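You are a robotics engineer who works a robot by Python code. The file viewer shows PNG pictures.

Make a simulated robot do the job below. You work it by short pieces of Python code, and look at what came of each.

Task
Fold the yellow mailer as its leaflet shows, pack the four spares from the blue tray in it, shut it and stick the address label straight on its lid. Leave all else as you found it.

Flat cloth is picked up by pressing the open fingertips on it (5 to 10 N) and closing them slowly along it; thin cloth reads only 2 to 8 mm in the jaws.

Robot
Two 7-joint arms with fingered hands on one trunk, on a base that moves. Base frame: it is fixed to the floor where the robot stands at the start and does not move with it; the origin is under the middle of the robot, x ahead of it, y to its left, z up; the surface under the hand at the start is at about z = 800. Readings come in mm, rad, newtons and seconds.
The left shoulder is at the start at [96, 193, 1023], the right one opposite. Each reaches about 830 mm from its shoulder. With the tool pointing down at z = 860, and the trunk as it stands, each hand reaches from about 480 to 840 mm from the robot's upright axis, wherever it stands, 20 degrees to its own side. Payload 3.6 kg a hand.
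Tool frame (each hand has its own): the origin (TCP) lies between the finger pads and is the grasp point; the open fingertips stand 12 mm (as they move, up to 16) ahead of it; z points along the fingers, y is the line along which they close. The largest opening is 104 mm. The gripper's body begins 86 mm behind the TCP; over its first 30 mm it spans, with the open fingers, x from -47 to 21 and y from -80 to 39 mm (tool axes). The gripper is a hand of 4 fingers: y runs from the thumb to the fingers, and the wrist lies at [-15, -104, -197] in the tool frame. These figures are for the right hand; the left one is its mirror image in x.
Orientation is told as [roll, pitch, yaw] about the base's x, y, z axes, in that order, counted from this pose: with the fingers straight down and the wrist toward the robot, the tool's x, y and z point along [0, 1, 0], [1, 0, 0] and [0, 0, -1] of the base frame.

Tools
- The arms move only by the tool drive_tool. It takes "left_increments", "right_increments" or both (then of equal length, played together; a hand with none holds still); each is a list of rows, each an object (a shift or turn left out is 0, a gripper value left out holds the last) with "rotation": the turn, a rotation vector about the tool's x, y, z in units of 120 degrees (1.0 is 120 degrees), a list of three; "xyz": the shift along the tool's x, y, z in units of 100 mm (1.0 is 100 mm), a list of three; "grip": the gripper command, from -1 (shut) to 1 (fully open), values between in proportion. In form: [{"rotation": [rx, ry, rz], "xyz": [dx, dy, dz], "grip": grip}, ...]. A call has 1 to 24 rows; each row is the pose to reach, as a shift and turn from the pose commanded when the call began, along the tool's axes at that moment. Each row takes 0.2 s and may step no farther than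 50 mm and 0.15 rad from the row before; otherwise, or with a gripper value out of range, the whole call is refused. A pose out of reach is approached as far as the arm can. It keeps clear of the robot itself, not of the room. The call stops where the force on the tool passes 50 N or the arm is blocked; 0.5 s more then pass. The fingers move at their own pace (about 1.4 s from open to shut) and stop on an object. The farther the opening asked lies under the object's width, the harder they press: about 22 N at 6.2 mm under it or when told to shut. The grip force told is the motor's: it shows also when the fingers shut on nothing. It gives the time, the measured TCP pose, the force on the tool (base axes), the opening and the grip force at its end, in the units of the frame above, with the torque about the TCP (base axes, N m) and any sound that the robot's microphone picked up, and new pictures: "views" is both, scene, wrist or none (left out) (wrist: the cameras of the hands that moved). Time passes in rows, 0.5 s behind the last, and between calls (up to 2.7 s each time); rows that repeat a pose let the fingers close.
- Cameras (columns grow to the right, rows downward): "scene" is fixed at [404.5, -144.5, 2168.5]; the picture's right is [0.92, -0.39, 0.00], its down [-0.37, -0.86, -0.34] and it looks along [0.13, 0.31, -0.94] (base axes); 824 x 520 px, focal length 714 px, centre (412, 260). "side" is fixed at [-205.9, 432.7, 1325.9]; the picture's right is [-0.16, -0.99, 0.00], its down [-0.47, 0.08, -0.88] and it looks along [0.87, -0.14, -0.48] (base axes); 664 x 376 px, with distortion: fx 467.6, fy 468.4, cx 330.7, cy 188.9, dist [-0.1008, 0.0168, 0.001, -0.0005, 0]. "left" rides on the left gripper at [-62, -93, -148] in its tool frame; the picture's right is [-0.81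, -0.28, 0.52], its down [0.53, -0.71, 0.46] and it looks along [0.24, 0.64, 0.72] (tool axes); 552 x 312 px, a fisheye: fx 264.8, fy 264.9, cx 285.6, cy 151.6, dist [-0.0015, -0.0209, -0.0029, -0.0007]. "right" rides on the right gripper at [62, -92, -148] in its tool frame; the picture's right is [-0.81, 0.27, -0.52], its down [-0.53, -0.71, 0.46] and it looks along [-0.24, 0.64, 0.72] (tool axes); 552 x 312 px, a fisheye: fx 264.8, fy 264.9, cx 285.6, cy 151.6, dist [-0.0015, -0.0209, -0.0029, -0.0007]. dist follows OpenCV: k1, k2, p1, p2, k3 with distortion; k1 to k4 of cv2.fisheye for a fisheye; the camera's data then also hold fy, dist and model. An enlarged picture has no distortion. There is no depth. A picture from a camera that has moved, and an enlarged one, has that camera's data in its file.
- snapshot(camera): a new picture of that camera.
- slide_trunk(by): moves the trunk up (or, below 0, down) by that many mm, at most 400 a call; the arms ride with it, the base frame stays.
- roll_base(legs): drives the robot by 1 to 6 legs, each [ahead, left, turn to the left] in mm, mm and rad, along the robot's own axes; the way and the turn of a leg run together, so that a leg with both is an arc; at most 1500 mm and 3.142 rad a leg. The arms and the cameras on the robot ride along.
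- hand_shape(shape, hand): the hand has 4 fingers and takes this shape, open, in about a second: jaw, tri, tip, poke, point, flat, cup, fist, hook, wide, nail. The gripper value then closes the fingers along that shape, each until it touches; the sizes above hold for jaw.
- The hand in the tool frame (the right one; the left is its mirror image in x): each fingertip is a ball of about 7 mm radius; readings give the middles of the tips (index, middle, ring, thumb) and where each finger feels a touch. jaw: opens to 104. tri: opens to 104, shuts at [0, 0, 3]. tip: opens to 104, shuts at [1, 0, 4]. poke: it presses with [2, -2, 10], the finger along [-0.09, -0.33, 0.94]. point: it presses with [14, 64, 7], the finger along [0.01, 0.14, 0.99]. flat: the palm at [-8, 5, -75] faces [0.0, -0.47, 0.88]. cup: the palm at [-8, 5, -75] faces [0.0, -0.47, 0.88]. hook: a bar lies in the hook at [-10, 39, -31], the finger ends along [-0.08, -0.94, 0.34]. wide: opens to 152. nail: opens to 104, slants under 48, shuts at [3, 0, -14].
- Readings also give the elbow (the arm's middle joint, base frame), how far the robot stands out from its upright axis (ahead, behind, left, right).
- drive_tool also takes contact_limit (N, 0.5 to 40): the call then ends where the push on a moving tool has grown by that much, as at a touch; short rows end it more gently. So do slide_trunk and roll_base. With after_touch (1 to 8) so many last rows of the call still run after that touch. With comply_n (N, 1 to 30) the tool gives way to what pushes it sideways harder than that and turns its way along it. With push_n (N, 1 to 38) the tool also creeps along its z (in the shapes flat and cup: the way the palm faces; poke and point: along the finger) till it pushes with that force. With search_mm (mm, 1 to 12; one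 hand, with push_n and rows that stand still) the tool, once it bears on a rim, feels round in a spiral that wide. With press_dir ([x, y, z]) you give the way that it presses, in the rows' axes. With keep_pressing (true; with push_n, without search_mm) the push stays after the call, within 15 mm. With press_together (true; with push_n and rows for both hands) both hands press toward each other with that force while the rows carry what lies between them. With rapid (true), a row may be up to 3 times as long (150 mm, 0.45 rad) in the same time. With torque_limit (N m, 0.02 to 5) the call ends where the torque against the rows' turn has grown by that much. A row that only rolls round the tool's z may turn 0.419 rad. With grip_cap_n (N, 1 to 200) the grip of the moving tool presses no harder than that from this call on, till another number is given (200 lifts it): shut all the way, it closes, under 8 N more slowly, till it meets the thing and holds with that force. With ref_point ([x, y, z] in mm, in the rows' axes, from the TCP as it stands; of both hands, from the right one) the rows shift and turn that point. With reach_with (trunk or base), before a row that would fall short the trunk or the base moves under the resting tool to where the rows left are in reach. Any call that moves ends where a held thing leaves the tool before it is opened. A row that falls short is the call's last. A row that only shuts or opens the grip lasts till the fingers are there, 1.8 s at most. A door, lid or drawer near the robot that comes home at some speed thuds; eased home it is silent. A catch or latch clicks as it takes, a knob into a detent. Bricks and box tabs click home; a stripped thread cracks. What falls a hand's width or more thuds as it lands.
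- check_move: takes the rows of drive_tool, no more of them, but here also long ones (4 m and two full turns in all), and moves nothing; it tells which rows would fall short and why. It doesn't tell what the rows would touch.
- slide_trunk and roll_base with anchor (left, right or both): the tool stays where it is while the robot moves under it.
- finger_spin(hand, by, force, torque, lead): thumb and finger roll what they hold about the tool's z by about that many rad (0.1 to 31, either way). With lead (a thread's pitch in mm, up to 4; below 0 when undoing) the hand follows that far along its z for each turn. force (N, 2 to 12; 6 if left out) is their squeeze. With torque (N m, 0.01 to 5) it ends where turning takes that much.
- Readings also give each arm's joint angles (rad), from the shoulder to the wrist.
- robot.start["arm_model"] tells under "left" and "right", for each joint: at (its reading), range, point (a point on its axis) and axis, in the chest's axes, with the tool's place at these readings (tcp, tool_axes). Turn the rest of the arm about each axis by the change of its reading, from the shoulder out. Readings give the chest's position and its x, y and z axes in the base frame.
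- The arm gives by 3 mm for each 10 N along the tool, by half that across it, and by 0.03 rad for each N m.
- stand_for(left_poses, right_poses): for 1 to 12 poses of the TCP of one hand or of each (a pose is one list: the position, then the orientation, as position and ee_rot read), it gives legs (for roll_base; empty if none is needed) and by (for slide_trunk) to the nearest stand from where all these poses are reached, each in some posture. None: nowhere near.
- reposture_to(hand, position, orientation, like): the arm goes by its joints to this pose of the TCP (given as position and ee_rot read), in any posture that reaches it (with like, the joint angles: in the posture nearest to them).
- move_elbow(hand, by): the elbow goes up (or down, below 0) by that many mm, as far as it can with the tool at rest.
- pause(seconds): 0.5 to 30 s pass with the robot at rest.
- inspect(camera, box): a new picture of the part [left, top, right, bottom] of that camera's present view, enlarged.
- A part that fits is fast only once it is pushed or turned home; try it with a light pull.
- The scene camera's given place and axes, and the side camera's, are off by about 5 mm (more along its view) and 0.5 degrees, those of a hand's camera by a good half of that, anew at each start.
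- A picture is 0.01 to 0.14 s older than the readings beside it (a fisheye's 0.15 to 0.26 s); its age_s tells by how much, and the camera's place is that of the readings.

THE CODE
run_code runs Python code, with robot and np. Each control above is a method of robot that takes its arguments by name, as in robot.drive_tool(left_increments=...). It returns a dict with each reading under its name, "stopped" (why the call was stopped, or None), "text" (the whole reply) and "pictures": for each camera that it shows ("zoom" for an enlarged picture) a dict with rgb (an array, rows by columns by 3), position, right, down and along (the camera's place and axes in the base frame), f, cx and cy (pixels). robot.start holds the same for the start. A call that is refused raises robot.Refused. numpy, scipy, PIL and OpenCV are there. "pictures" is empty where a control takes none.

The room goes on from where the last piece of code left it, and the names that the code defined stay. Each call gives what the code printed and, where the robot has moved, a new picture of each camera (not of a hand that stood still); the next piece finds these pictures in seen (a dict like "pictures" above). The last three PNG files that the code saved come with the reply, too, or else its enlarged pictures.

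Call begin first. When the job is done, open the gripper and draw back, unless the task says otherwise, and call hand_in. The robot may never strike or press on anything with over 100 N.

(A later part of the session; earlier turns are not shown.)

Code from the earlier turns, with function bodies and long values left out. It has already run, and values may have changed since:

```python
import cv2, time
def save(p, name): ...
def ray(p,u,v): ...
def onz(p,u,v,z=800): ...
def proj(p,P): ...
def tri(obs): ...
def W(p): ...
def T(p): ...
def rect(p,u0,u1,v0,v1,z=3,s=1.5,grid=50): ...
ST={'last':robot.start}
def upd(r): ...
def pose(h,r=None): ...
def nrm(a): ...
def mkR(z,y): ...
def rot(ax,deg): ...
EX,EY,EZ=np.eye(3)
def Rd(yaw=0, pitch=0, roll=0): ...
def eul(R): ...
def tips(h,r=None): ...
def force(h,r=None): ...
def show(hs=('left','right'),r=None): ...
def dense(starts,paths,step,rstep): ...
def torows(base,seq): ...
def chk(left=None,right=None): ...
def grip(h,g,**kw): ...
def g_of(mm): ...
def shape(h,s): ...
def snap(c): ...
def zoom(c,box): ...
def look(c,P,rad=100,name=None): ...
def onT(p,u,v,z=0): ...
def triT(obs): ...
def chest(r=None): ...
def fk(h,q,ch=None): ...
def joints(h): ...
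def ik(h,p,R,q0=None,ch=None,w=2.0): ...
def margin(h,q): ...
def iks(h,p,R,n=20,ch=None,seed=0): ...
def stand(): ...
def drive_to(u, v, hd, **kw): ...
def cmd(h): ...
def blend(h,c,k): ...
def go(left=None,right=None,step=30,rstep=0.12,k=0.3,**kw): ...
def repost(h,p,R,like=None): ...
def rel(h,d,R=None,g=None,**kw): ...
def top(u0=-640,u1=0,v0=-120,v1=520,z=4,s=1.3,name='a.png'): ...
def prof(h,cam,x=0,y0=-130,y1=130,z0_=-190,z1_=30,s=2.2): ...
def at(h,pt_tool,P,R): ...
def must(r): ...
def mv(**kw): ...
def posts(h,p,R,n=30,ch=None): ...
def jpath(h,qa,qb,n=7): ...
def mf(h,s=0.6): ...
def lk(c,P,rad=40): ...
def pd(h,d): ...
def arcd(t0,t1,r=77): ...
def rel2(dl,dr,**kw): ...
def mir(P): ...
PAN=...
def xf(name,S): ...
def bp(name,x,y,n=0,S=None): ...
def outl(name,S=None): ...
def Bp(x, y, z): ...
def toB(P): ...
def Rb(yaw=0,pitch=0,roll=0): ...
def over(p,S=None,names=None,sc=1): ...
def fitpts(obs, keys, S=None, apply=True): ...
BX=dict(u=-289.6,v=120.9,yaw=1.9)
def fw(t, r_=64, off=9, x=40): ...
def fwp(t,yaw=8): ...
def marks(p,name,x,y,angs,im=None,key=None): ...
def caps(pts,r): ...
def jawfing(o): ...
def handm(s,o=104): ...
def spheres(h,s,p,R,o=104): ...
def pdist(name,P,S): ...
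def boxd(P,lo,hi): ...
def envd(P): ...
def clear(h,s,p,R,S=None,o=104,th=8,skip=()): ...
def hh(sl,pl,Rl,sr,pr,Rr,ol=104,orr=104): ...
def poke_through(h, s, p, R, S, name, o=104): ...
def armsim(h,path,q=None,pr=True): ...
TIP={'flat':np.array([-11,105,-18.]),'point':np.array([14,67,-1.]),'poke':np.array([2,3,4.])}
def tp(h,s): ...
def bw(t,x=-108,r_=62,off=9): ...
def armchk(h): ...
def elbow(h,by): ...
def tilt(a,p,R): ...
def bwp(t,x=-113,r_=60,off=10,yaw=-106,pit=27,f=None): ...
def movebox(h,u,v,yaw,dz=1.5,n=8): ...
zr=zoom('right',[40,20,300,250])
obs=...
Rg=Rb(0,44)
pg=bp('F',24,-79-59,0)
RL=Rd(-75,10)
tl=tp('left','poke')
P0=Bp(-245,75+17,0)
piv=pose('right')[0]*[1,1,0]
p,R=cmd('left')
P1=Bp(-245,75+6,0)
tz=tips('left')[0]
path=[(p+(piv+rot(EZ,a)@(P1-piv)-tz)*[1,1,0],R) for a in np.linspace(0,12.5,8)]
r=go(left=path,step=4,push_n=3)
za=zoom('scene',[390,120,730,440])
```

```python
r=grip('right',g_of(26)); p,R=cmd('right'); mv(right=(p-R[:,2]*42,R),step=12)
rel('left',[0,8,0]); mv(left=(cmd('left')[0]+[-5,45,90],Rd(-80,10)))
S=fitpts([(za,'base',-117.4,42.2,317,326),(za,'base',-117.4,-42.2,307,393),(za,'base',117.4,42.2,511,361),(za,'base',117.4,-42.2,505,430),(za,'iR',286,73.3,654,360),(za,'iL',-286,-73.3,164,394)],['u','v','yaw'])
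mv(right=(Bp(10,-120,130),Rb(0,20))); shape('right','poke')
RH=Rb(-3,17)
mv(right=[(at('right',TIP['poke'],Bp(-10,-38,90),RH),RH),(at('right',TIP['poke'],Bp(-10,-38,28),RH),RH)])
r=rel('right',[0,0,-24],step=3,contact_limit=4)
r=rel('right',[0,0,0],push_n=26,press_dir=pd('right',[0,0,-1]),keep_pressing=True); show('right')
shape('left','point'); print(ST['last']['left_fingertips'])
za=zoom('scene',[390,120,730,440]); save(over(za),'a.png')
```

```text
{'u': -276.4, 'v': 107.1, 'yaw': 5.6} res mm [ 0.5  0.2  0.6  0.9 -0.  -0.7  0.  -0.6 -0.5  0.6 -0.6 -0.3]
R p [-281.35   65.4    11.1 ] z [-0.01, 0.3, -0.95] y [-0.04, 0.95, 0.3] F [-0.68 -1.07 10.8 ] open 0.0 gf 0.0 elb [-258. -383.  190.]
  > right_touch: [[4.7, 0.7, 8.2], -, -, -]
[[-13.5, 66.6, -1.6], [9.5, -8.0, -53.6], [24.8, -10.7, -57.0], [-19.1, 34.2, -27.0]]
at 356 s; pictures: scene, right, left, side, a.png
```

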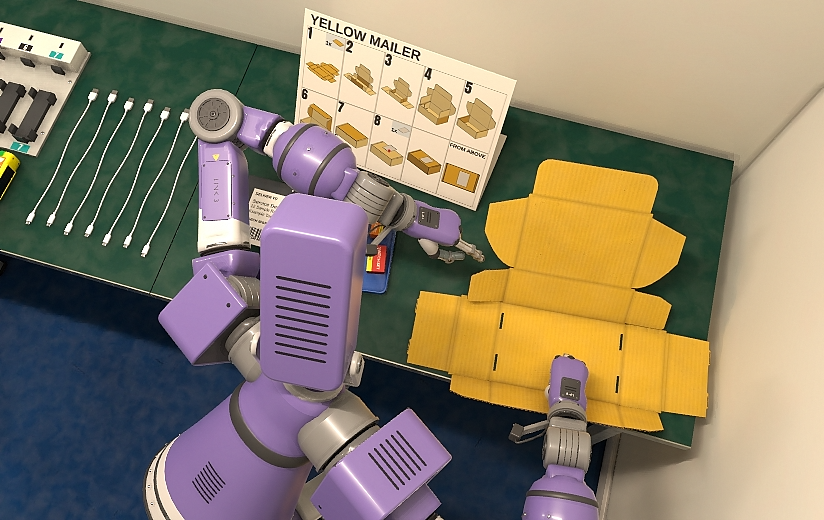

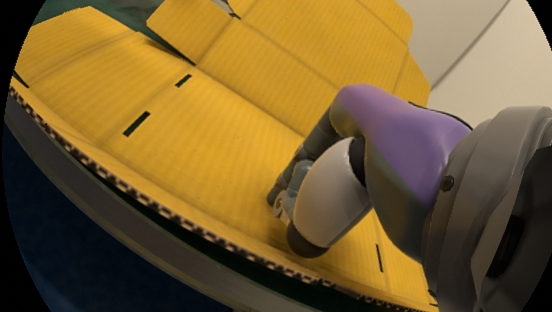

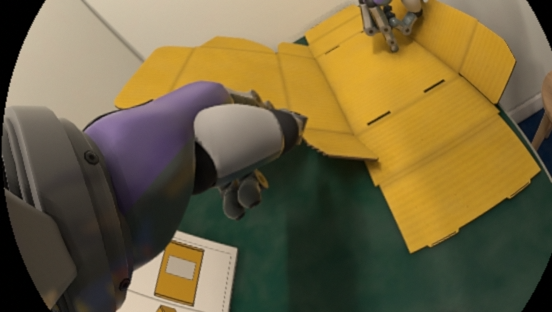

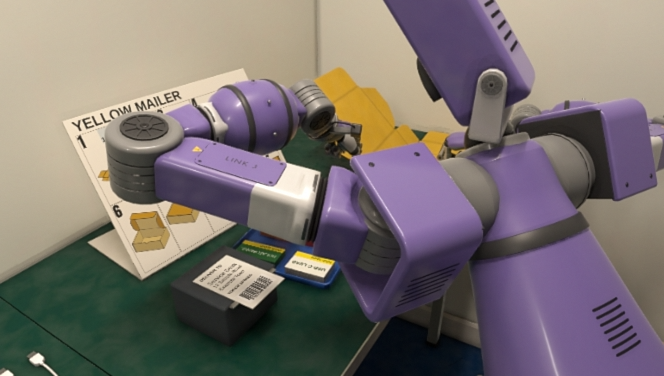

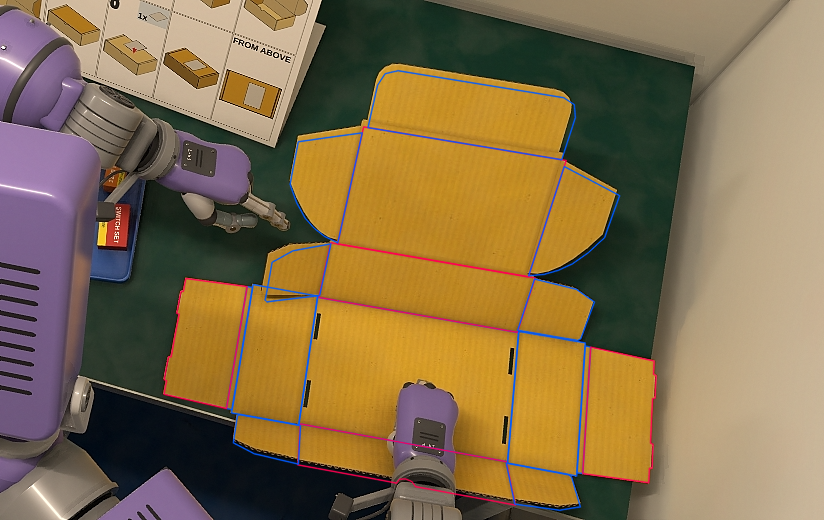

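```python
BX.update(B=50,lid=-3,eBL=18,F=52)
fi=tp('left','point')
def bwq(t,x=-106,r_=62,off=10,yaw=-106,pit=30):
    R=Rb(yaw,pit); return (at('left',fi,bw(t,x,r_,off),R),R)
for pit in (25,35):
  print('pit',pit)
  for t,x in ((42,-215),(42,-160),(42,-106),(60,-106),(90,-106),(110,-106),(124,-106)):
    w=bwq(t,x,pit=pit); S=dict(BX,B=max(t,50),lid=-3 if t<90 else 4,eBL=18 if t<95 else 2)
    print(t,x,clear('left','point',*w,S,th=5),hh('point',*w,'poke',*pose('right'))[0])
print(clear('right','poke',*pose('right'),dict(BX,B=125,lid=6),th=25,skip=('base',)))
```

```text
pit 25
42 -215  242
42 -160  202
42 -106 index-B:1 index-eBL:1 index-lid:4 index-dL:-10 middle-dL:0 palm-dL:-10 170
60 -106 index-B:-3 index-eBL:-3 index-lid:-1 index-dL:-10 middle-dL:4 palm-dL:-11 159
90 -106 index-B:2 135
110 -106 index-B:2 118
124 -106 index-B:1 107
pit 35
42 -215 thumb-tray:11 wrist-tray:4 cam-tray:15 242
42 -160 wrist-tray:4 cam-tray:15 202
42 -106 index-B:5 index-eBL:5 index-dL:1 wrist-tray:10 170
60 -106 index-B:-1 index-eBL:-1 index-lid:2 index-dL:-3 palm-dL:5 159
90 -106 index-B:2 135
110 -106 index-B:2 118
124 -106 index-B:1 107
index-lid:22 index-table:3 middle-lid:19 ring-lid:25 thumb-F:14 palm-lid:21
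at 356 s; pictures: none, as the robot has not moved
```

```python
mv(left=(bwq(40,-225,pit=22)[0]+[0,0,35],Rb(-106,22))); armchk('left')
elbow('left',40)
mv(left=[bwq(42,-200,pit=28),bwq(41,-160,pit=31)],step=10,contact_limit=4); armchk('left')
mv(left=bwq(42,-106,pit=32),step=8,contact_limit=5); armchk('left')
for t,pt in ((60,32),(75,30),(90,27),(105,25),(120,25)):
    r=go(left=[bwq(t-7,pit=pt),bwq(t,pit=pt)],step=4,contact_limit=8); print(t,r['stopped'],force('left'),force('right'),toB(tips('left')[0]),r.get('left_touch'),r.get('right_touch')); armchk('left')
    if r['stopped']: break
za=zoom('scene',[390,120,730,440]); save(over(za,dict(BX,B=t,eBL=0,lid=3)),'a.png')
```

```text
arm left [ 2.31  1.24 -1.76  2.17  1.98 -0.49 -0.52] elb [-1021.   247.   218.] {'printer': 51}
  arm left [ 2.66  1.18 -2.18  2.17  2.2  -0.36 -0.7 ] elb [-1014.   249.   260.] {'printer': 67}
  arm left [ 2.18  1.03 -1.85  2.02  2.35 -0.19 -0.98] elb [-964.  276.  199.] {'table': 62, 'tray': 30, 'leaflet': 67, 'printer': 11}
  arm left [ 2.15  0.86 -1.82  1.88  2.33 -0.15 -0.93] elb [-912.  291.  192.] {'table': 55, 'tray': 23, 'leaflet': 55, 'printer': 26}
60 None [-0.12  0.94 -0.3 ] [  2.16 -10.24  26.4 ] [-107.43  119.     46.02] [[-19.9, 56.0, -43.3], None, None, None] [[5.7, 1.2, 9.4], None, None, None]
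  arm left [ 2.27  0.84 -1.93  1.94  2.32 -0.09 -0.85] elb [-908.  292.  216.] {'tray': 39, 'printer': 47}
75 None [ 0.11  1.77 -0.1 ] [ 2.03 -9.45 26.  ] [-107.94  109.49   55.89] [[-19.7, 56.0, -42.4], None, None, None] [[4.9, 1.7, 10.6], None, None, None]
  arm left [ 2.45  0.8  -2.09  1.99  2.33 -0.02 -0.77] elb [-898.  291.  253.] {'tray': 57}
90 None [ 1.14  2.87 -0.1 ] [ 2.78 -9.74 26.7 ] [-109.23   92.91   61.9 ] [[-19.7, 65.3, 2.2], None, None, None] [[5.1, 1.5, 10.0], None, None, None]
  arm left [ 2.62  0.71 -2.25  2.05  2.39  0.06 -0.7 ] elb [-879.  285.  296.] {}
105 stopped in row 5 (left hand): the force on the tool changed by as much as was asked; the commanded pose now lies on the row's line, as far along as the tool got [-1.73  7.5  -1.  ] [  1.6  -10.82  26.  ] [-108.34   83.33   63.27] [[-17.7, 66.8, 6.3], None, None, None] [[4.7, 1.5, 10.1], None, None, None]
  arm left [ 2.71  0.64 -2.33  2.08  2.44  0.11 -0.66] elb [-863.  277.  320.] {}
at 373 s; pictures: scene, left, side, a.png
```

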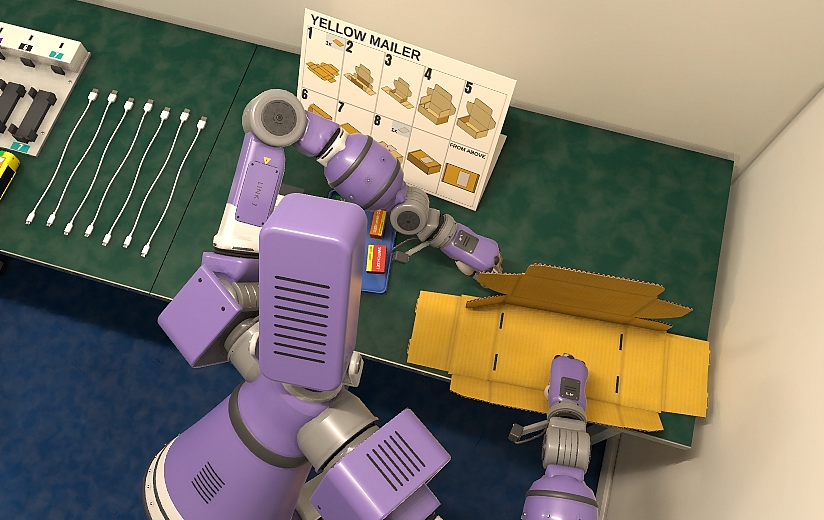

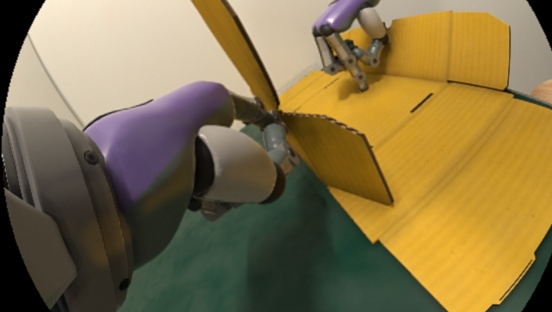

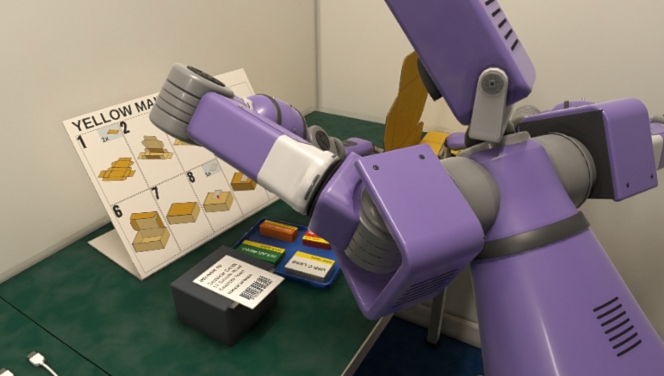

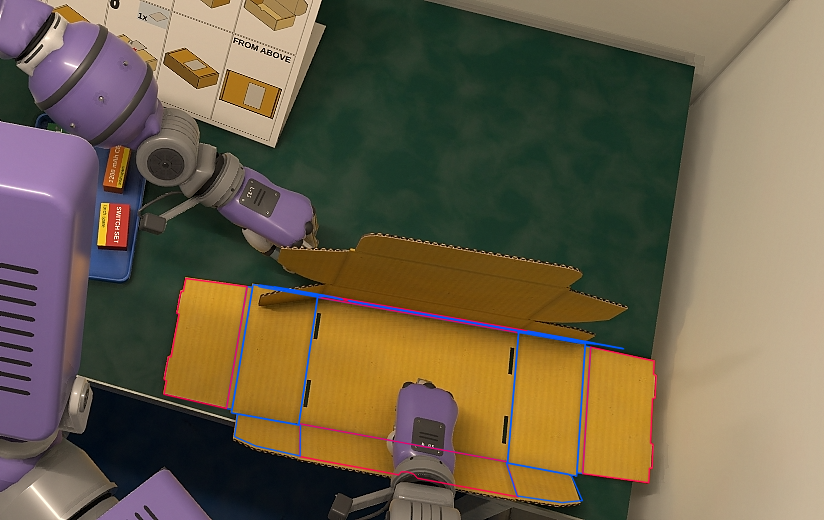

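```python
ims=[]
for t in (101,106,111,116):
    r=go(left=bwq(t,pit=25),step=2,contact_limit=6); f=mf('left'); print(t,r['stopped'],f,force('right'),toB(tips('left')[0]),tips('right')[0])
    ims.append(cv2.resize(zoom('left',[240,40,460,260])['rgb'],(400,400)))
    if r['stopped'] or np.linalg.norm(f)>13: break
save(np.hstack(ims),'b.png')
za=zoom('scene',[390,120,730,440]); save(over(za,dict(BX,B=t,eBL=0,lid=3)),'a.png')
```

```text
101 None [1.34 8.32 0.1 ] [  1.45 -11.59  26.8 ] [-108.48   82.86   63.75] [-284.94   64.5     8.45]
106 None [2.53 9.55 1.2 ] [  0.17 -10.96  26.2 ] [-108.59   76.17   62.97] [-282.93   64.64   10.21]
111 None [ 2.79 10.66  4.3 ] [  0.01 -11.09  27.5 ] [-108.67   72.2    63.58] [-284.08   65.9    12.81]
116 None [ 4.21 12.08  5.6 ] [-0.96 -9.43 26.9 ] [-108.64   69.23   63.62] [-285.45   65.56   12.39]
at 379 s; pictures: scene, left, side, b.png, a.png
```

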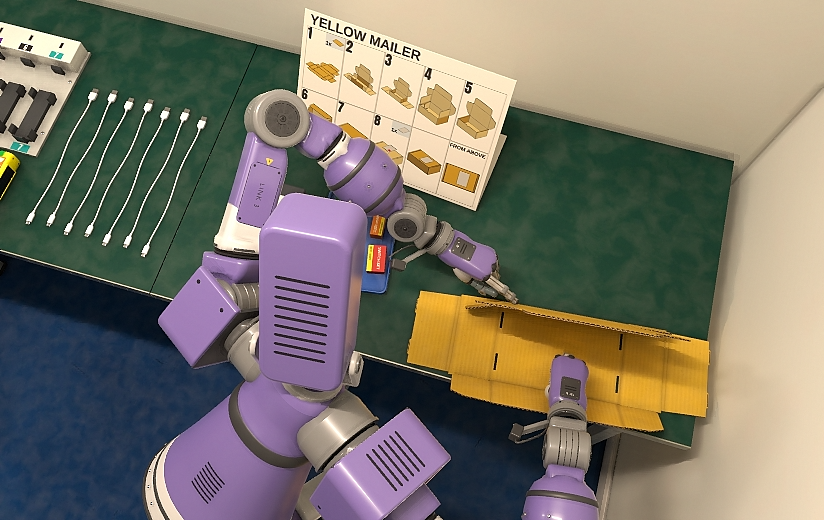

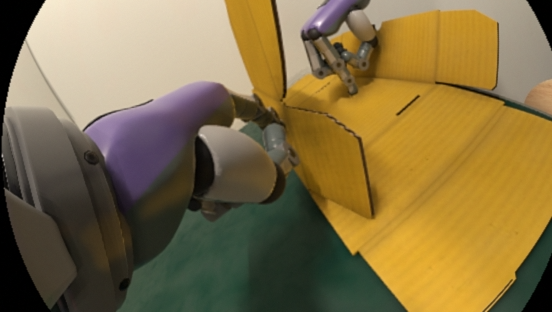

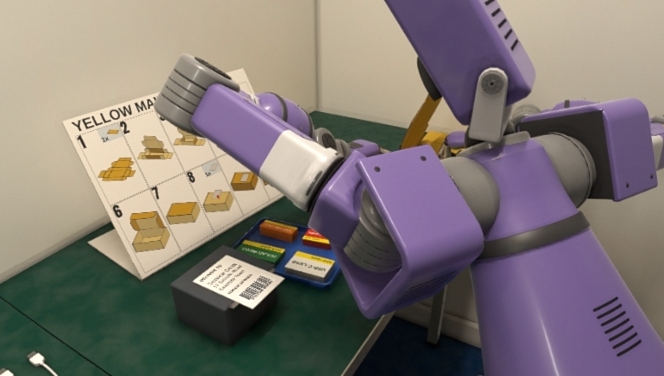

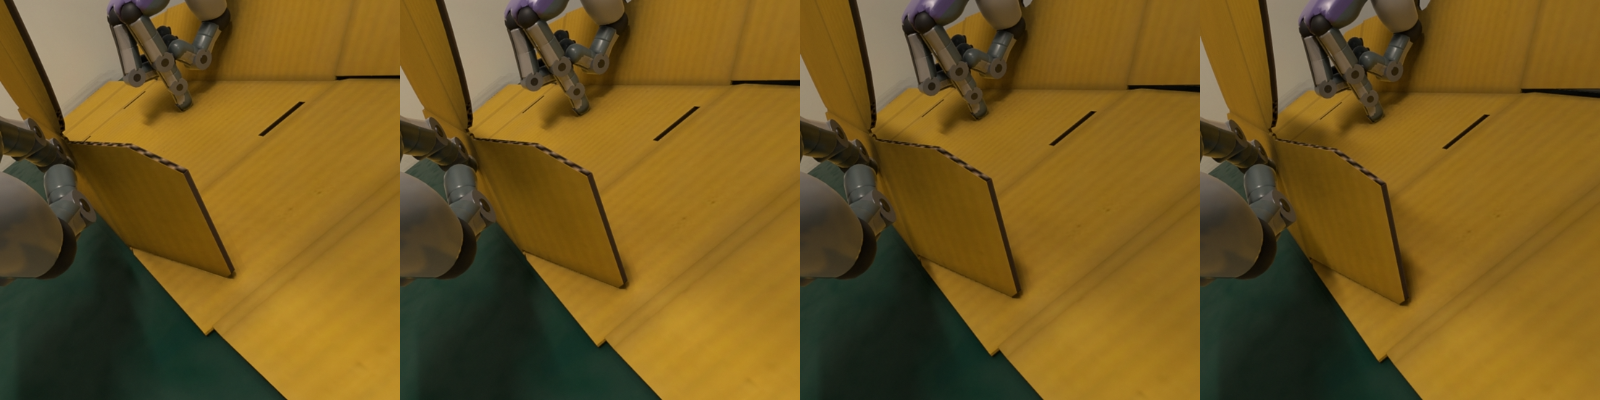

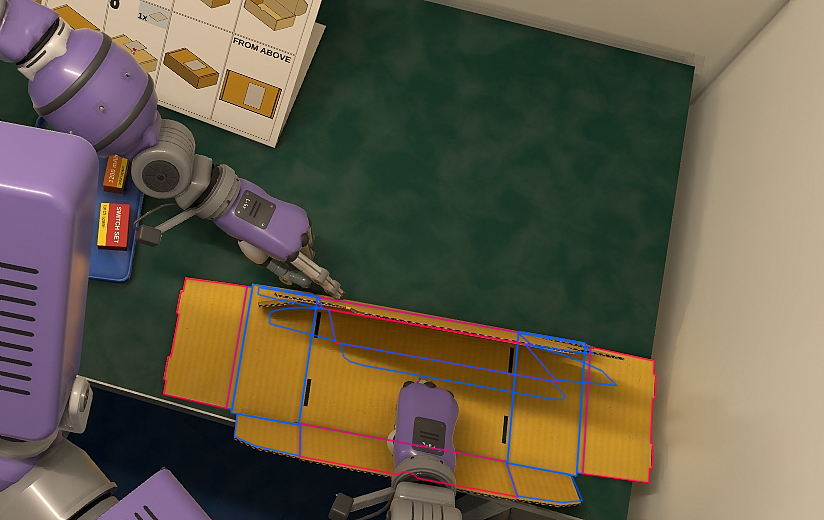

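```python
def tilted(trel):
    h=28*np.tan(np.radians(trel-93)); a=np.degrees(h/158); c=Bp(0,-79,2); o=c+rot(EZ,BX['yaw'])@rot(EX,a)@[0,79,0]
    return dict(BX,u=o[0],v=o[1],z=o[2],rx=a,B=trel)
def bwt(trel,ex=3):
    R=Rb(-106,25); return (at('left',fi,bp('B',-106,79+62,-10+ex,tilted(trel)),R),R)
ims=[]
for t in (107,112,117):
    r=go(left=bwt(t),step=2,contact_limit=6); f=mf('left'); print(t,r['stopped'],f,force('right'),toB(tips('left')[0]),tips('right')[0])
    ims.append(cv2.resize(zoom('left',[240,40,460,260])['rgb'],(400,400)))
    if r['stopped'] or np.linalg.norm(f)>15: break
save(np.hstack(ims),'b.png')
za=zoom('scene',[420,230,730,440]); save(over(za,dict(tilted(t),eBL=15,lid=3)),'a.png')
```

```text
107 None [0.25 8.72 1.2 ] [ 0.01 -9.67 26.  ] [-114.67   66.51   64.51] [-285.52   65.64   12.28]
112 None [-2.87  8.11  0.1 ] [  1.1 -10.2  26.9] [-108.95   61.1    68.06] [-285.52   65.64   12.78]
117 None [-1.15 -0.17  2.8 ] [-0.14 -8.37 24.8 ] [-111.61   46.59   71.95] [-285.03   70.38    7.3 ]
at 385 s; pictures: scene, right, left, side, b.png, a.png
```

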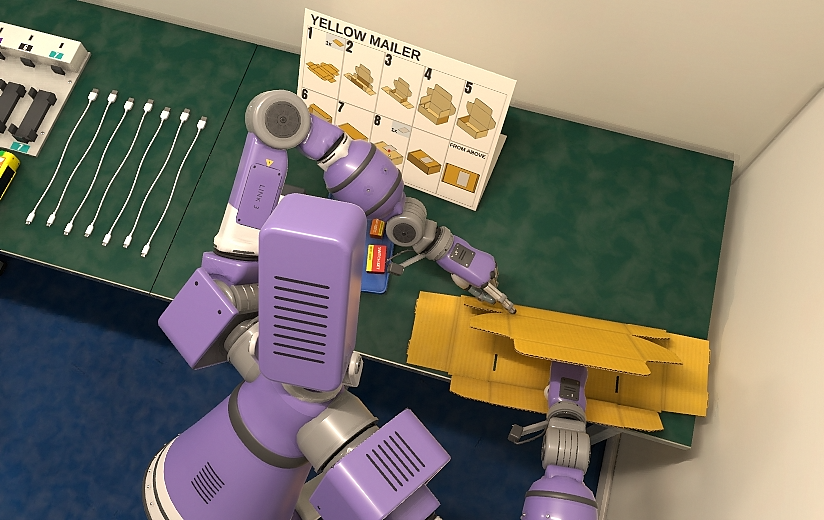

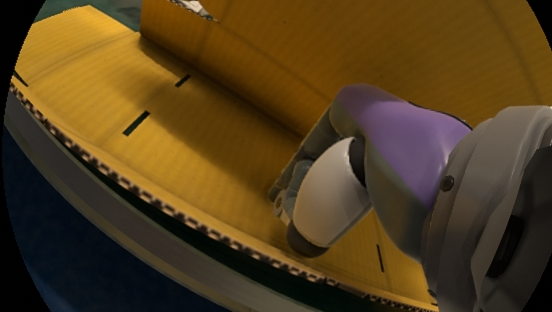

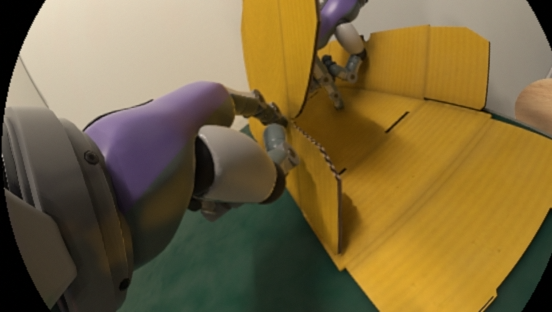

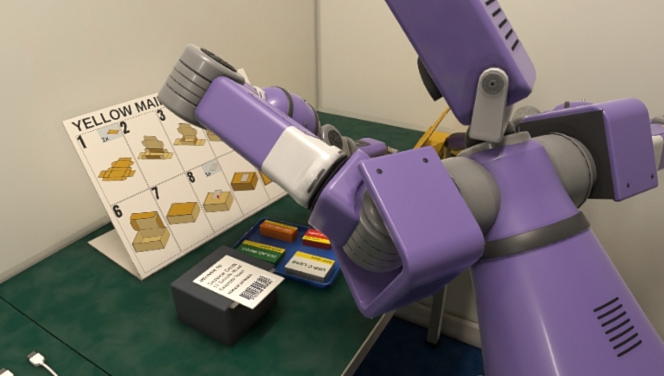

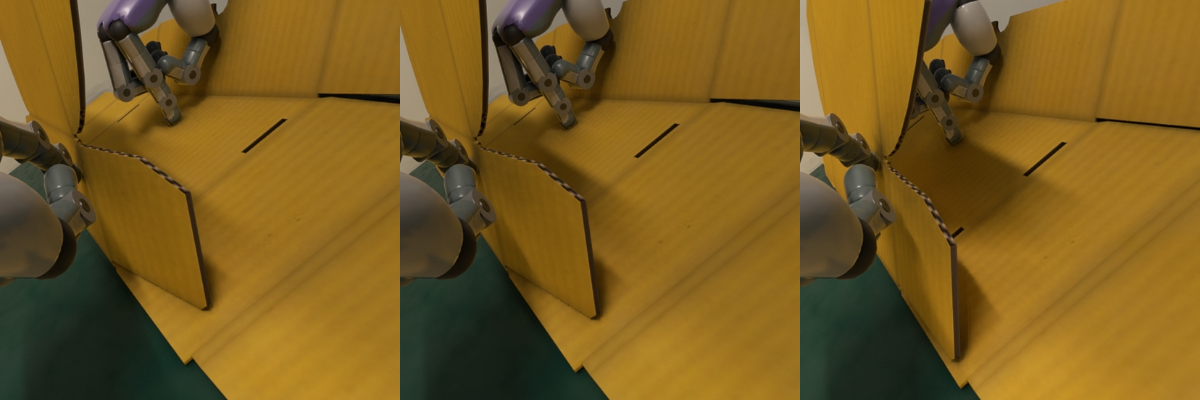

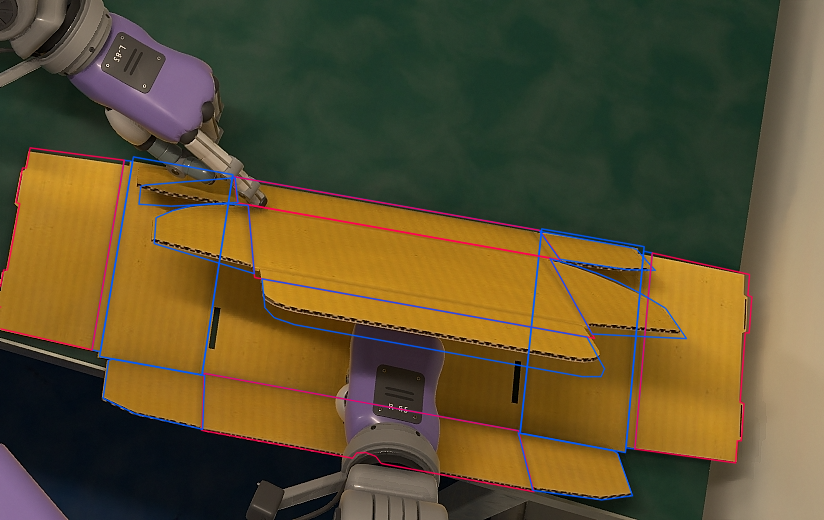

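```python
mv(left=[bwq(t,r_=66,pit=25) for t in (115,105,95,85,72)],step=4); armchk('left')
za=zoom('scene',[420,200,730,440]); zl=zoom('left',[150,0,460,280]); S=dict(BX,B=88,lid=0,eBL=10,dL=5)
save(over(za,S),'a.png'); save(over(zl,S),'b.png'); save(over(zoom('side',[280,30,480,170]),S),'c.png')
```

```text
arm left [ 2.58  0.74 -2.19  1.98  2.34 -0.07 -0.68] elb [-885.  285.  286.] {}
at 389 s; pictures: scene, left, side, a.png, b.png, c.png
```

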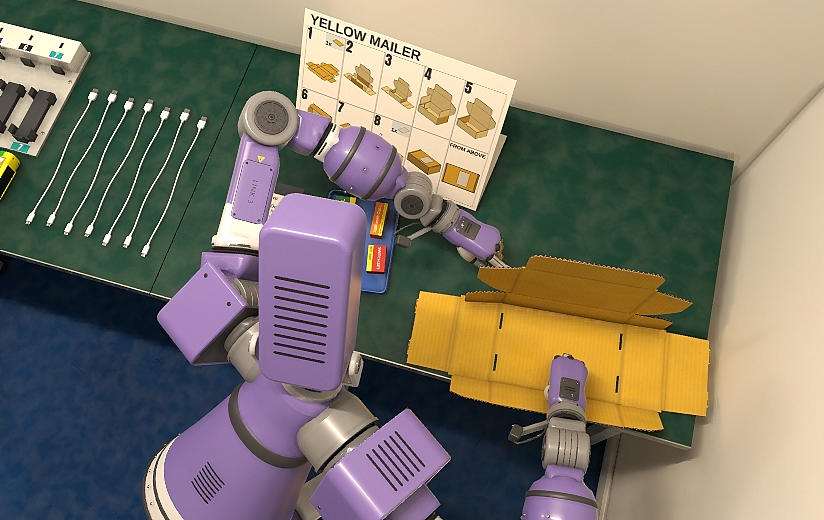

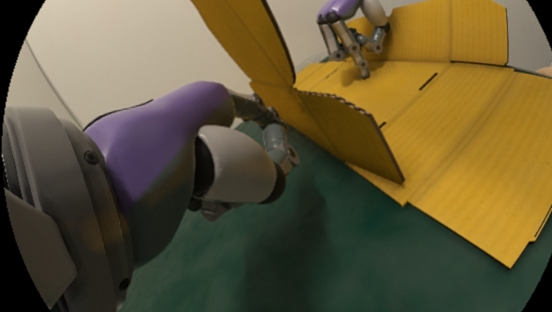

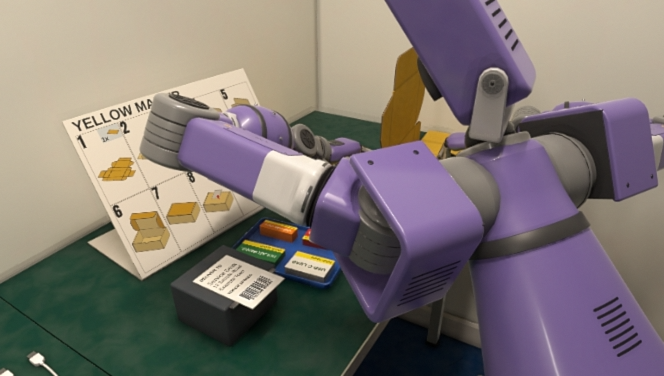

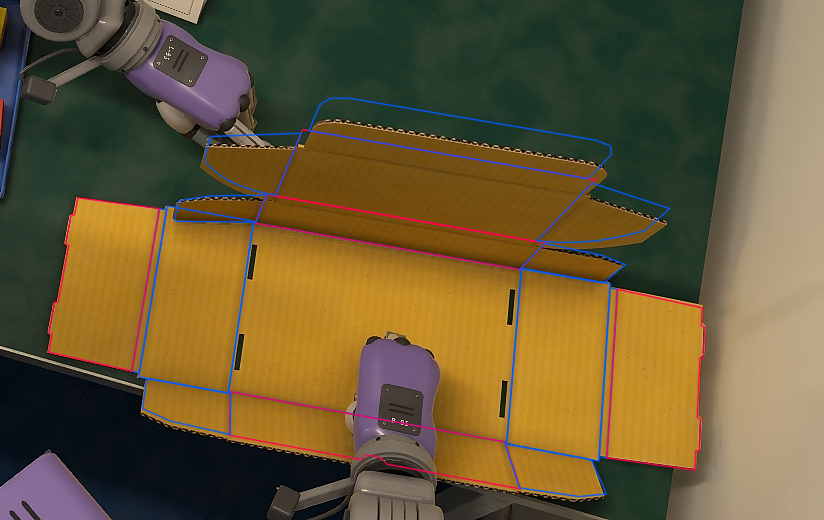

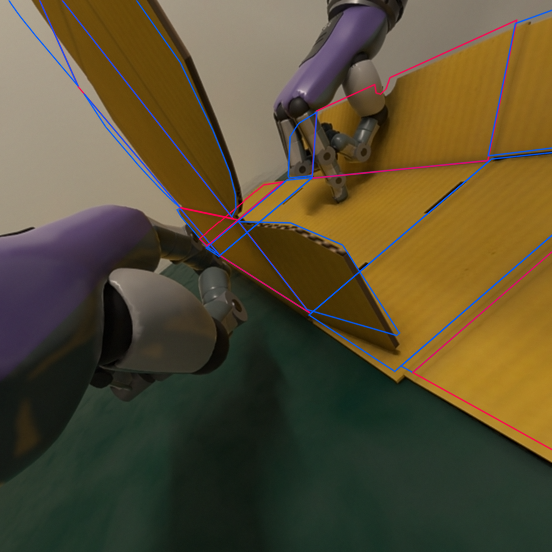

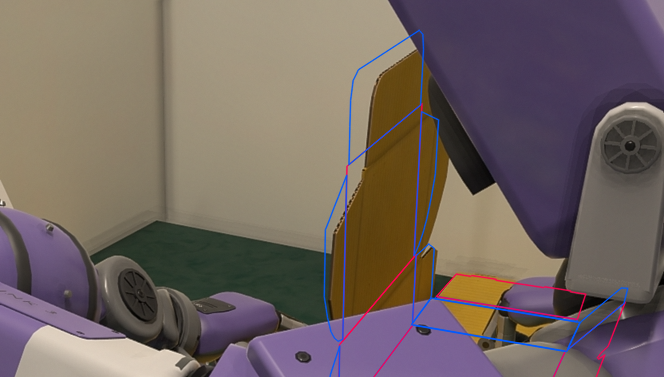

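```python
fitpts([(za,'T',-90,385.3,326,121),(za,'T',90,385.3,592,162),(za,'lid',-113.3,313,299,145),(za,'dR',182,281.5,667,223),(za,'eBR',196.3,139.5,622,267),(za,'B',121.5,158,541,247),(za,'eBL',-196.3,139.5,175,205),(za,'dL',-182,281.5,206,145),(za,'dL',-182,226,201,165),(za,'eFL',-196.3,-139.5,141,413),(za,'eFR',196.3,-139.5,605,496)],['B','lid','eBL','dL','F'])
mv(left=[bwq(72,x=-170,r_=66,pit=22),bwq(72,x=-240,r_=70,pit=15)],step=15)
rel('right',[0,0,90]); mv(right=(Bp(60,-190,150),Rb(3,25))); shape('right','flat')
mv(left=(Bp(-290,40,140),Rb(-85,10))); shape('left','poke')
for y in (0,10,20):
  for yaw in (-75,-85):
    R=Rb(yaw,10); p=at('left',tp('left','poke'),Bp(-40,y,10),R); print(y,yaw,clear('left','poke',p,R,dict(BX,F=124),th=20,skip=('base',)))
```

```text
{'B': 91.0, 'lid': 0.7, 'eBL': 10.8, 'dL': 1.3, 'F': 48.6} res mm [14.5  0.3  1.   1.4  0.6  0.8  1.3 -0.2  2.7  0.6  3.5  0.2  2.4 -0.1  1.8  0.1  1.3  0.3  0.4 -1.1 -0.2  1. ]
STOPPED: out of reach
L p [-572.45  163.62  102.  ] z [0.2, 0.0, -0.98] y [0.98, 0.03, 0.2] F [-0.92  0.02  0.4 ] open 96.2 gf 0.1 elb [-991.  253.  286.]
R p [-198.58  -74.86  148.3 ] z [-0.06, 0.41, -0.91] y [-0.14, 0.9, 0.42] F [ 0.11  0.34 -0.5 ] open 96.1 gf 0.0 elb [-303. -402.   87.]
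  > left hand out of reach, approached as far as the arm can: row 4 (row 4: joint 4 at its end (1 is at the shoulder); short by 30.0 mm and 0.07 rad)
Traceback (most recent call last):
  File "code73", line 5, in <module>
    mv(left=(Bp(-290,40,140),Rb(-85,10))); shape('left','poke')
    ~~^^^^^^^^^^^^^^^^^^^^^^^^^^^^^^^^^^^
  File "code20", line 6, in mv
    def mv(**kw): return must(go(**kw))
                         ~~~~^^^^^^^^^^
  File "code20", line 4, in must
    if r['stopped']: show(r=r); raise SystemExit('halt: '+str(r['stopped']))
                                ^^^^^^^^^^^^^^^^^^^^^^^^^^^^^^^^^^^^^^^^^^^^
SystemExit: halt: out of reach
at 397 s; pictures: scene, right, left, side
```

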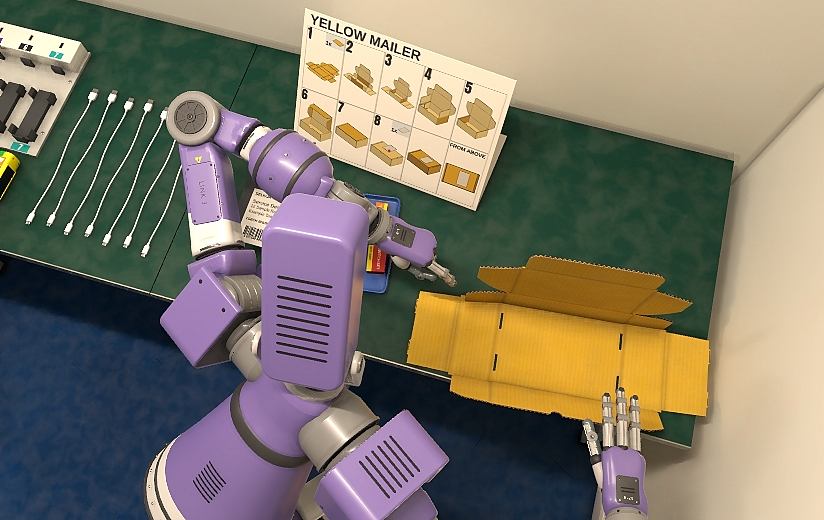

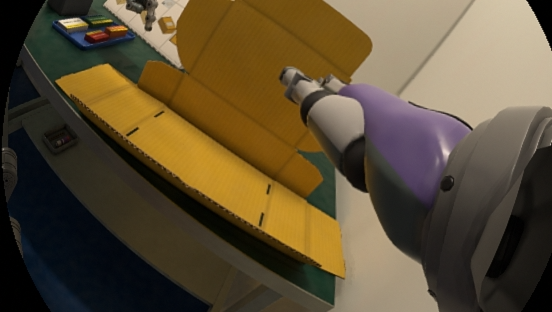

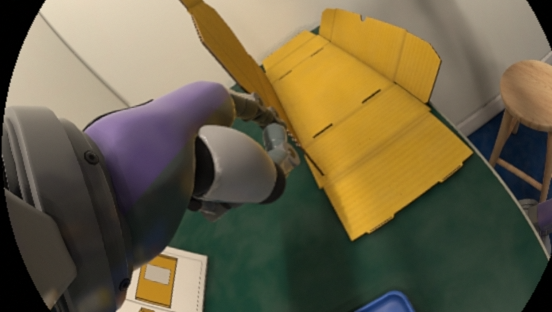

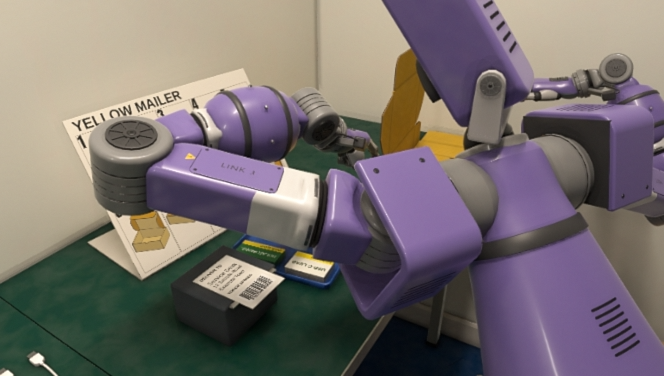

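```python
BX.update(lid=1)
shape('left','poke')
for y in (0,10,20):
  for yaw in (-75,-85):
    R=Rb(yaw,10); p=at('left',tp('left','poke'),Bp(-40,y,10),R); print(y,yaw,clear('left','poke',p,R,dict(BX,F=124),th=20,skip=('base',)))
R=Rb(-80,10)
path=[(np.array([-520,150,130]),Rb(-88,8)),(Bp(-160,10,120),R),(at('left',tp('left','poke'),Bp(-40,12,30),R),R)]
for w in path: print(clear('left','poke',*w,th=15))
print(chk(left=path))
```

```text
0 -75 index-table:3 thumb-F:1
0 -85 index-table:3 thumb-F:8 wrist-dL:11
10 -75 index-table:3 thumb-F:11
10 -85 index-table:3 thumb-F:18 wrist-lid:19 wrist-dL:1
20 -75 index-table:3 ring-B:14 ring-lid:13 palm-B:18 palm-lid:11 wrist-dL:15
20 -85 index-table:3 ring-B:16 ring-lid:15 palm-B:18 palm-lid:11 palm-dL:12 wrist-lid:10 wrist-dL:-9


wrist-dL:11
every row is in reach
left fingertips at the last pose, as now bent (base frame): [[760.0, 55.0, 831.0], [746.0, 72.0, 877.0], [749.0, 89.0, 884.0], [744.0, 52.0, 872.0]]
at 399 s; pictures: scene, left, side
```

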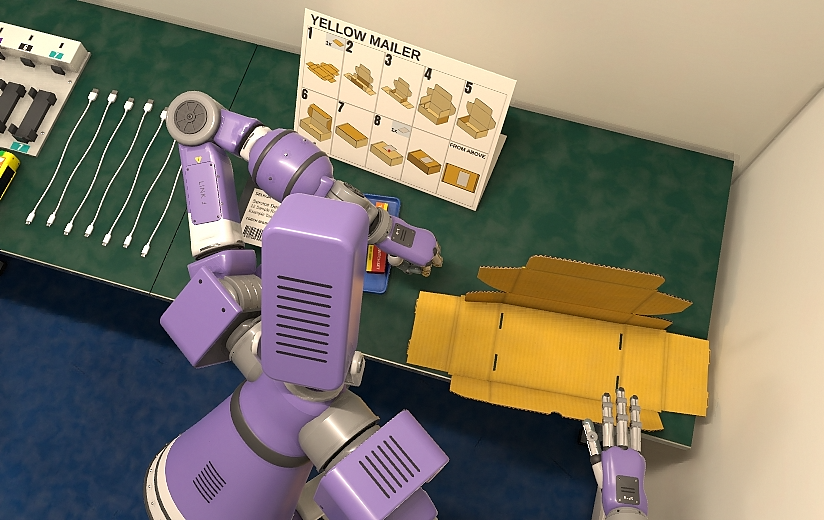

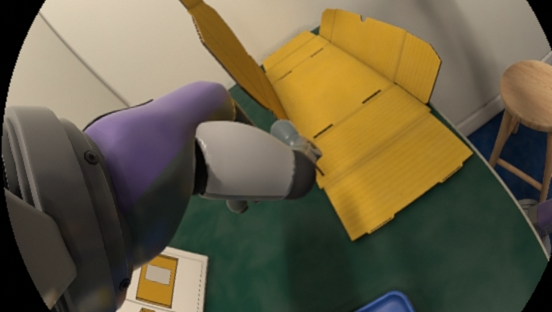

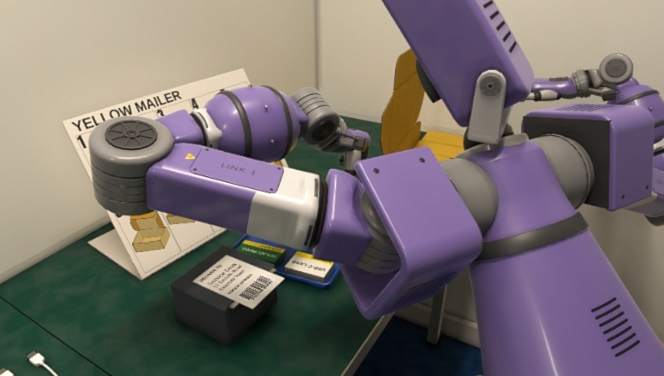

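```python
def armchk(h,q=None,S=None):
    q=joints(h) if q is None else q; pts=fk(h,q)[2]
    P=np.vstack([np.linspace(pts[1],pts[3],6),np.linspace(pts[3],pts[5],6)]); rr=np.array([60,55,50,50,50,62,62,50,60,68,62,55])
    c={n:int((d-rr).min()) for n,d in envd(P).items() if (d-rr).min()<50}
    for n in PAN:
        d=(pdist(n,P,S or BX)[0]-rr).min()
        if d<30: c[n]=int(d)
    print('  arm',h,q,'elb',pts[3].round(0),c)
def hold(h,x,y,R,n=20,z0=30):
    mv(**{h:(at(h,tp(h,'poke'),Bp(x,y,z0),R),R)})
    r=rel(h,[0,0,-z0+4],step=3,contact_limit=4)
    r=rel(h,[0,0,0],push_n=n,press_dir=pd(h,[0,0,-1]),keep_pressing=True); show(h); armchk(h)
R=Rb(-76,10)
mv(left=[(np.array([-520,150,130]),Rb(-85,8)),(Bp(-170,5,120),R),(Bp(-100,10,90),R)]); armchk('left')
hold('left',-78,14,R,20)
ft=np.array(ST['last']['right_fingertips'][1]); print(ft)
def fwp(t,yaw=5,r_=62,off=9,x=30): 
    R=Rb(yaw,40-t*0.3); return (at('right',ft,bp('F',x,-79-r_,-off,dict(BX,F=t)),R),R)
path=[(at('right',ft,Bp(35,-200,110),Rb(5,28)),Rb(5,28)),(at('right',ft,Bp(30,-185,40),Rb(5,28)),Rb(5,28)),fwp(40)]
for t in (60,90,110,122): print(t,clear('right','flat',*fwp(t),dict(BX,F=t)),hh('poke',*pose('left'),'flat',*fwp(t)))
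print(chk(right=path+[fwp(t) for t in (60,90,122)]))
```

```text
arm left [ 2.52  0.26 -1.66  2.09  1.   -1.16  1.39] elb [-734.  261.  301.] {}
L p [-362.5   111.73   12.1 ] z [0.18, 0.06, -0.98] y [0.93, 0.33, 0.19] F [ 0.23  0.19 12.1 ] open 0.0 gf 0.1 elb [-717.  262.  251.]
  > left_touch: [[-4.8, 3.3, 10.9], -, -, -]
  arm left [ 2.36  0.21 -1.79  2.02  0.76 -1.1   1.46] elb [-714.  262.  251.] {'dL': 27}
[-11.5 105.8 -20.2]
60 middle-F:2 (143, 'index', 'index')
90 middle-F:1 (117, 'index', 'index')
110 middle-F:0 (100, 'index', 'index')
122 middle-F:-0 (91, 'index', 'index')
every row is in reach
right fingertips at the last pose, as now bent (base frame): [[756.0, -36.0, 863.0], [781.0, -38.0, 859.0], [795.0, -55.0, 862.0], [712.0, -58.0, 883.0]]
at 405 s; pictures: scene, left, side
```

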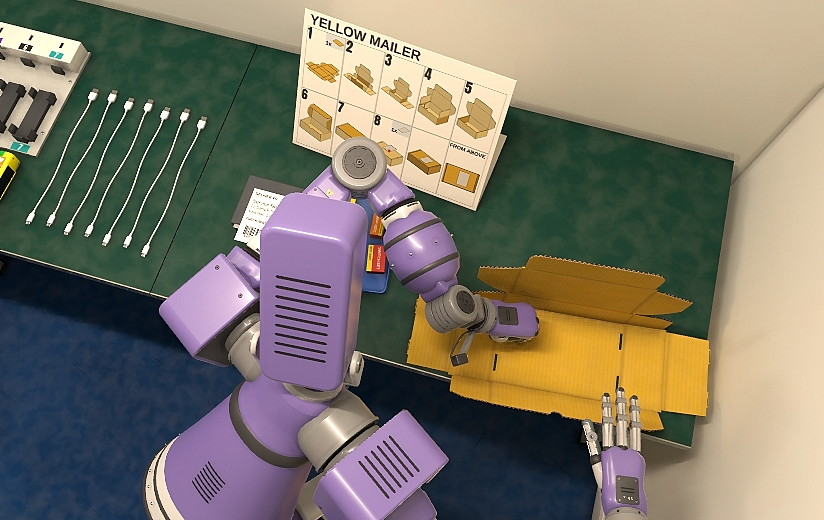

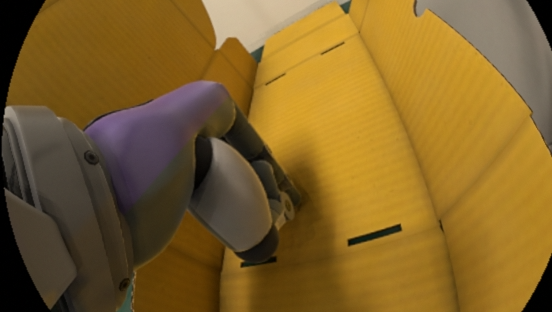

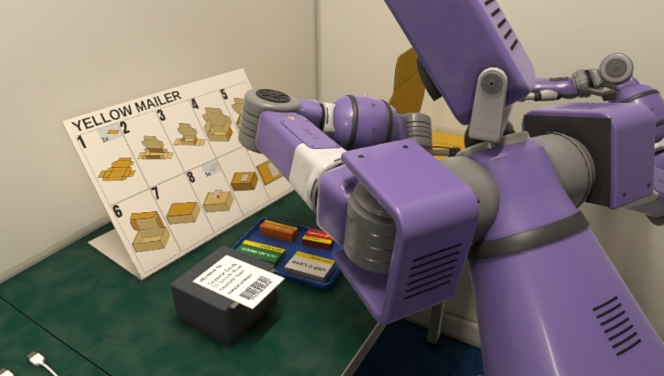

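```python
mv(right=path,step=20,contact_limit=6)
mv(right=[fwp(t) for t in range(45,118,6)],step=6,contact_limit=7); print(mf('right'),toB(tips('right')[1]))
zb=zoom('scene',[470,345,600,425]); save(marks(zb,'F',-30,-158,range(80,131,10)),'b.png')
mv(right=[fwp(t) for t in range(110,70,-7)],step=6)
za=zoom('scene',[470,345,600,425]); save(marks(za,'F',-30,-158,range(75,106,5)),'a.png')
```

```text
[-0.16 -4.39  0.6 ] [ 29.06 -59.61  61.41]
at 426 s; pictures: scene, right, side, b.png, a.png
```

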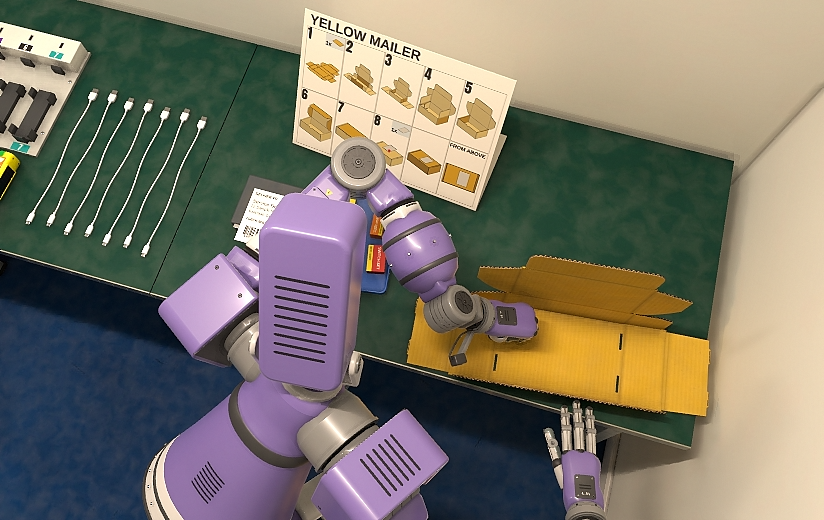

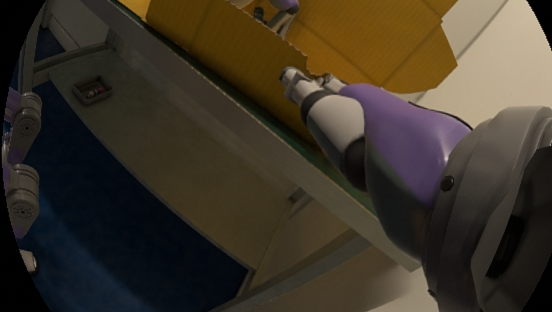

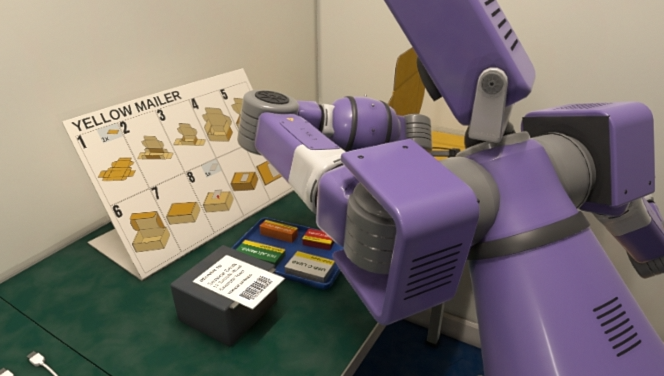

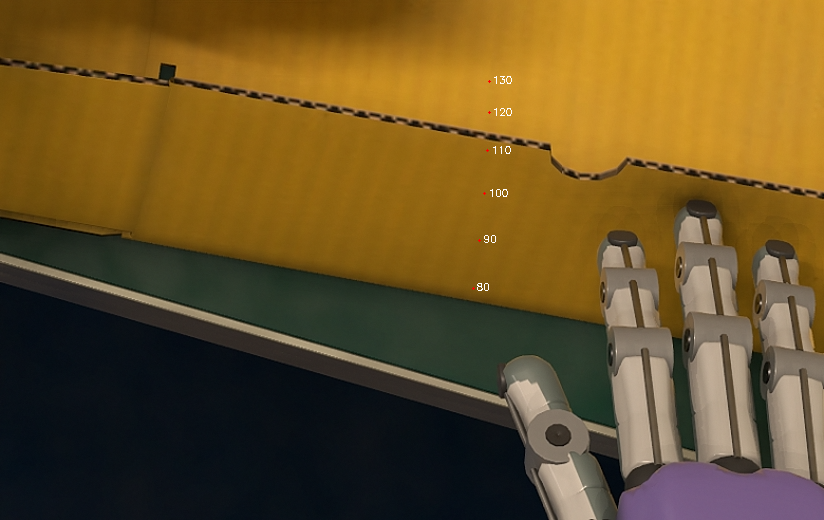

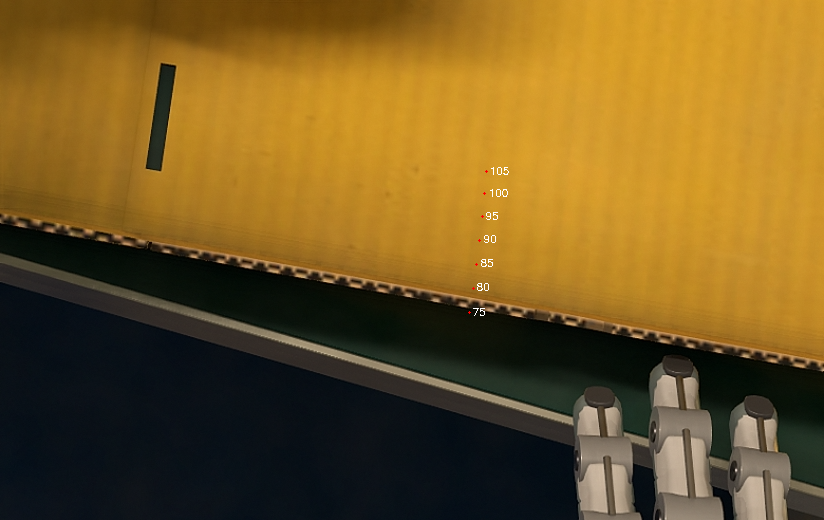

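```python
mv(right=[fwp(t) for t in range(82,131,6)],step=6,contact_limit=8); print(mf('right'),toB(tips('right')[1]),ST['last'].get('left_touch'))
zb=zoom('scene',[470,345,600,425]); save(marks(zb,'F',-30,-158,range(100,141,10)),'b.png')
mv(right=[fwp(t) for t in range(122,72,-7)],step=6)
za=zoom('scene',[470,345,600,425]); save(marks(za,'F',-30,-158,range(75,106,5)),'a.png')
```

```text
[ 0.99 -3.58 -0.4 ] [ 27.41 -45.73  57.35] [[-5.3, 5.8, 11.1], None, None, None]
at 433 s; pictures: scene, side, b.png, a.png
```

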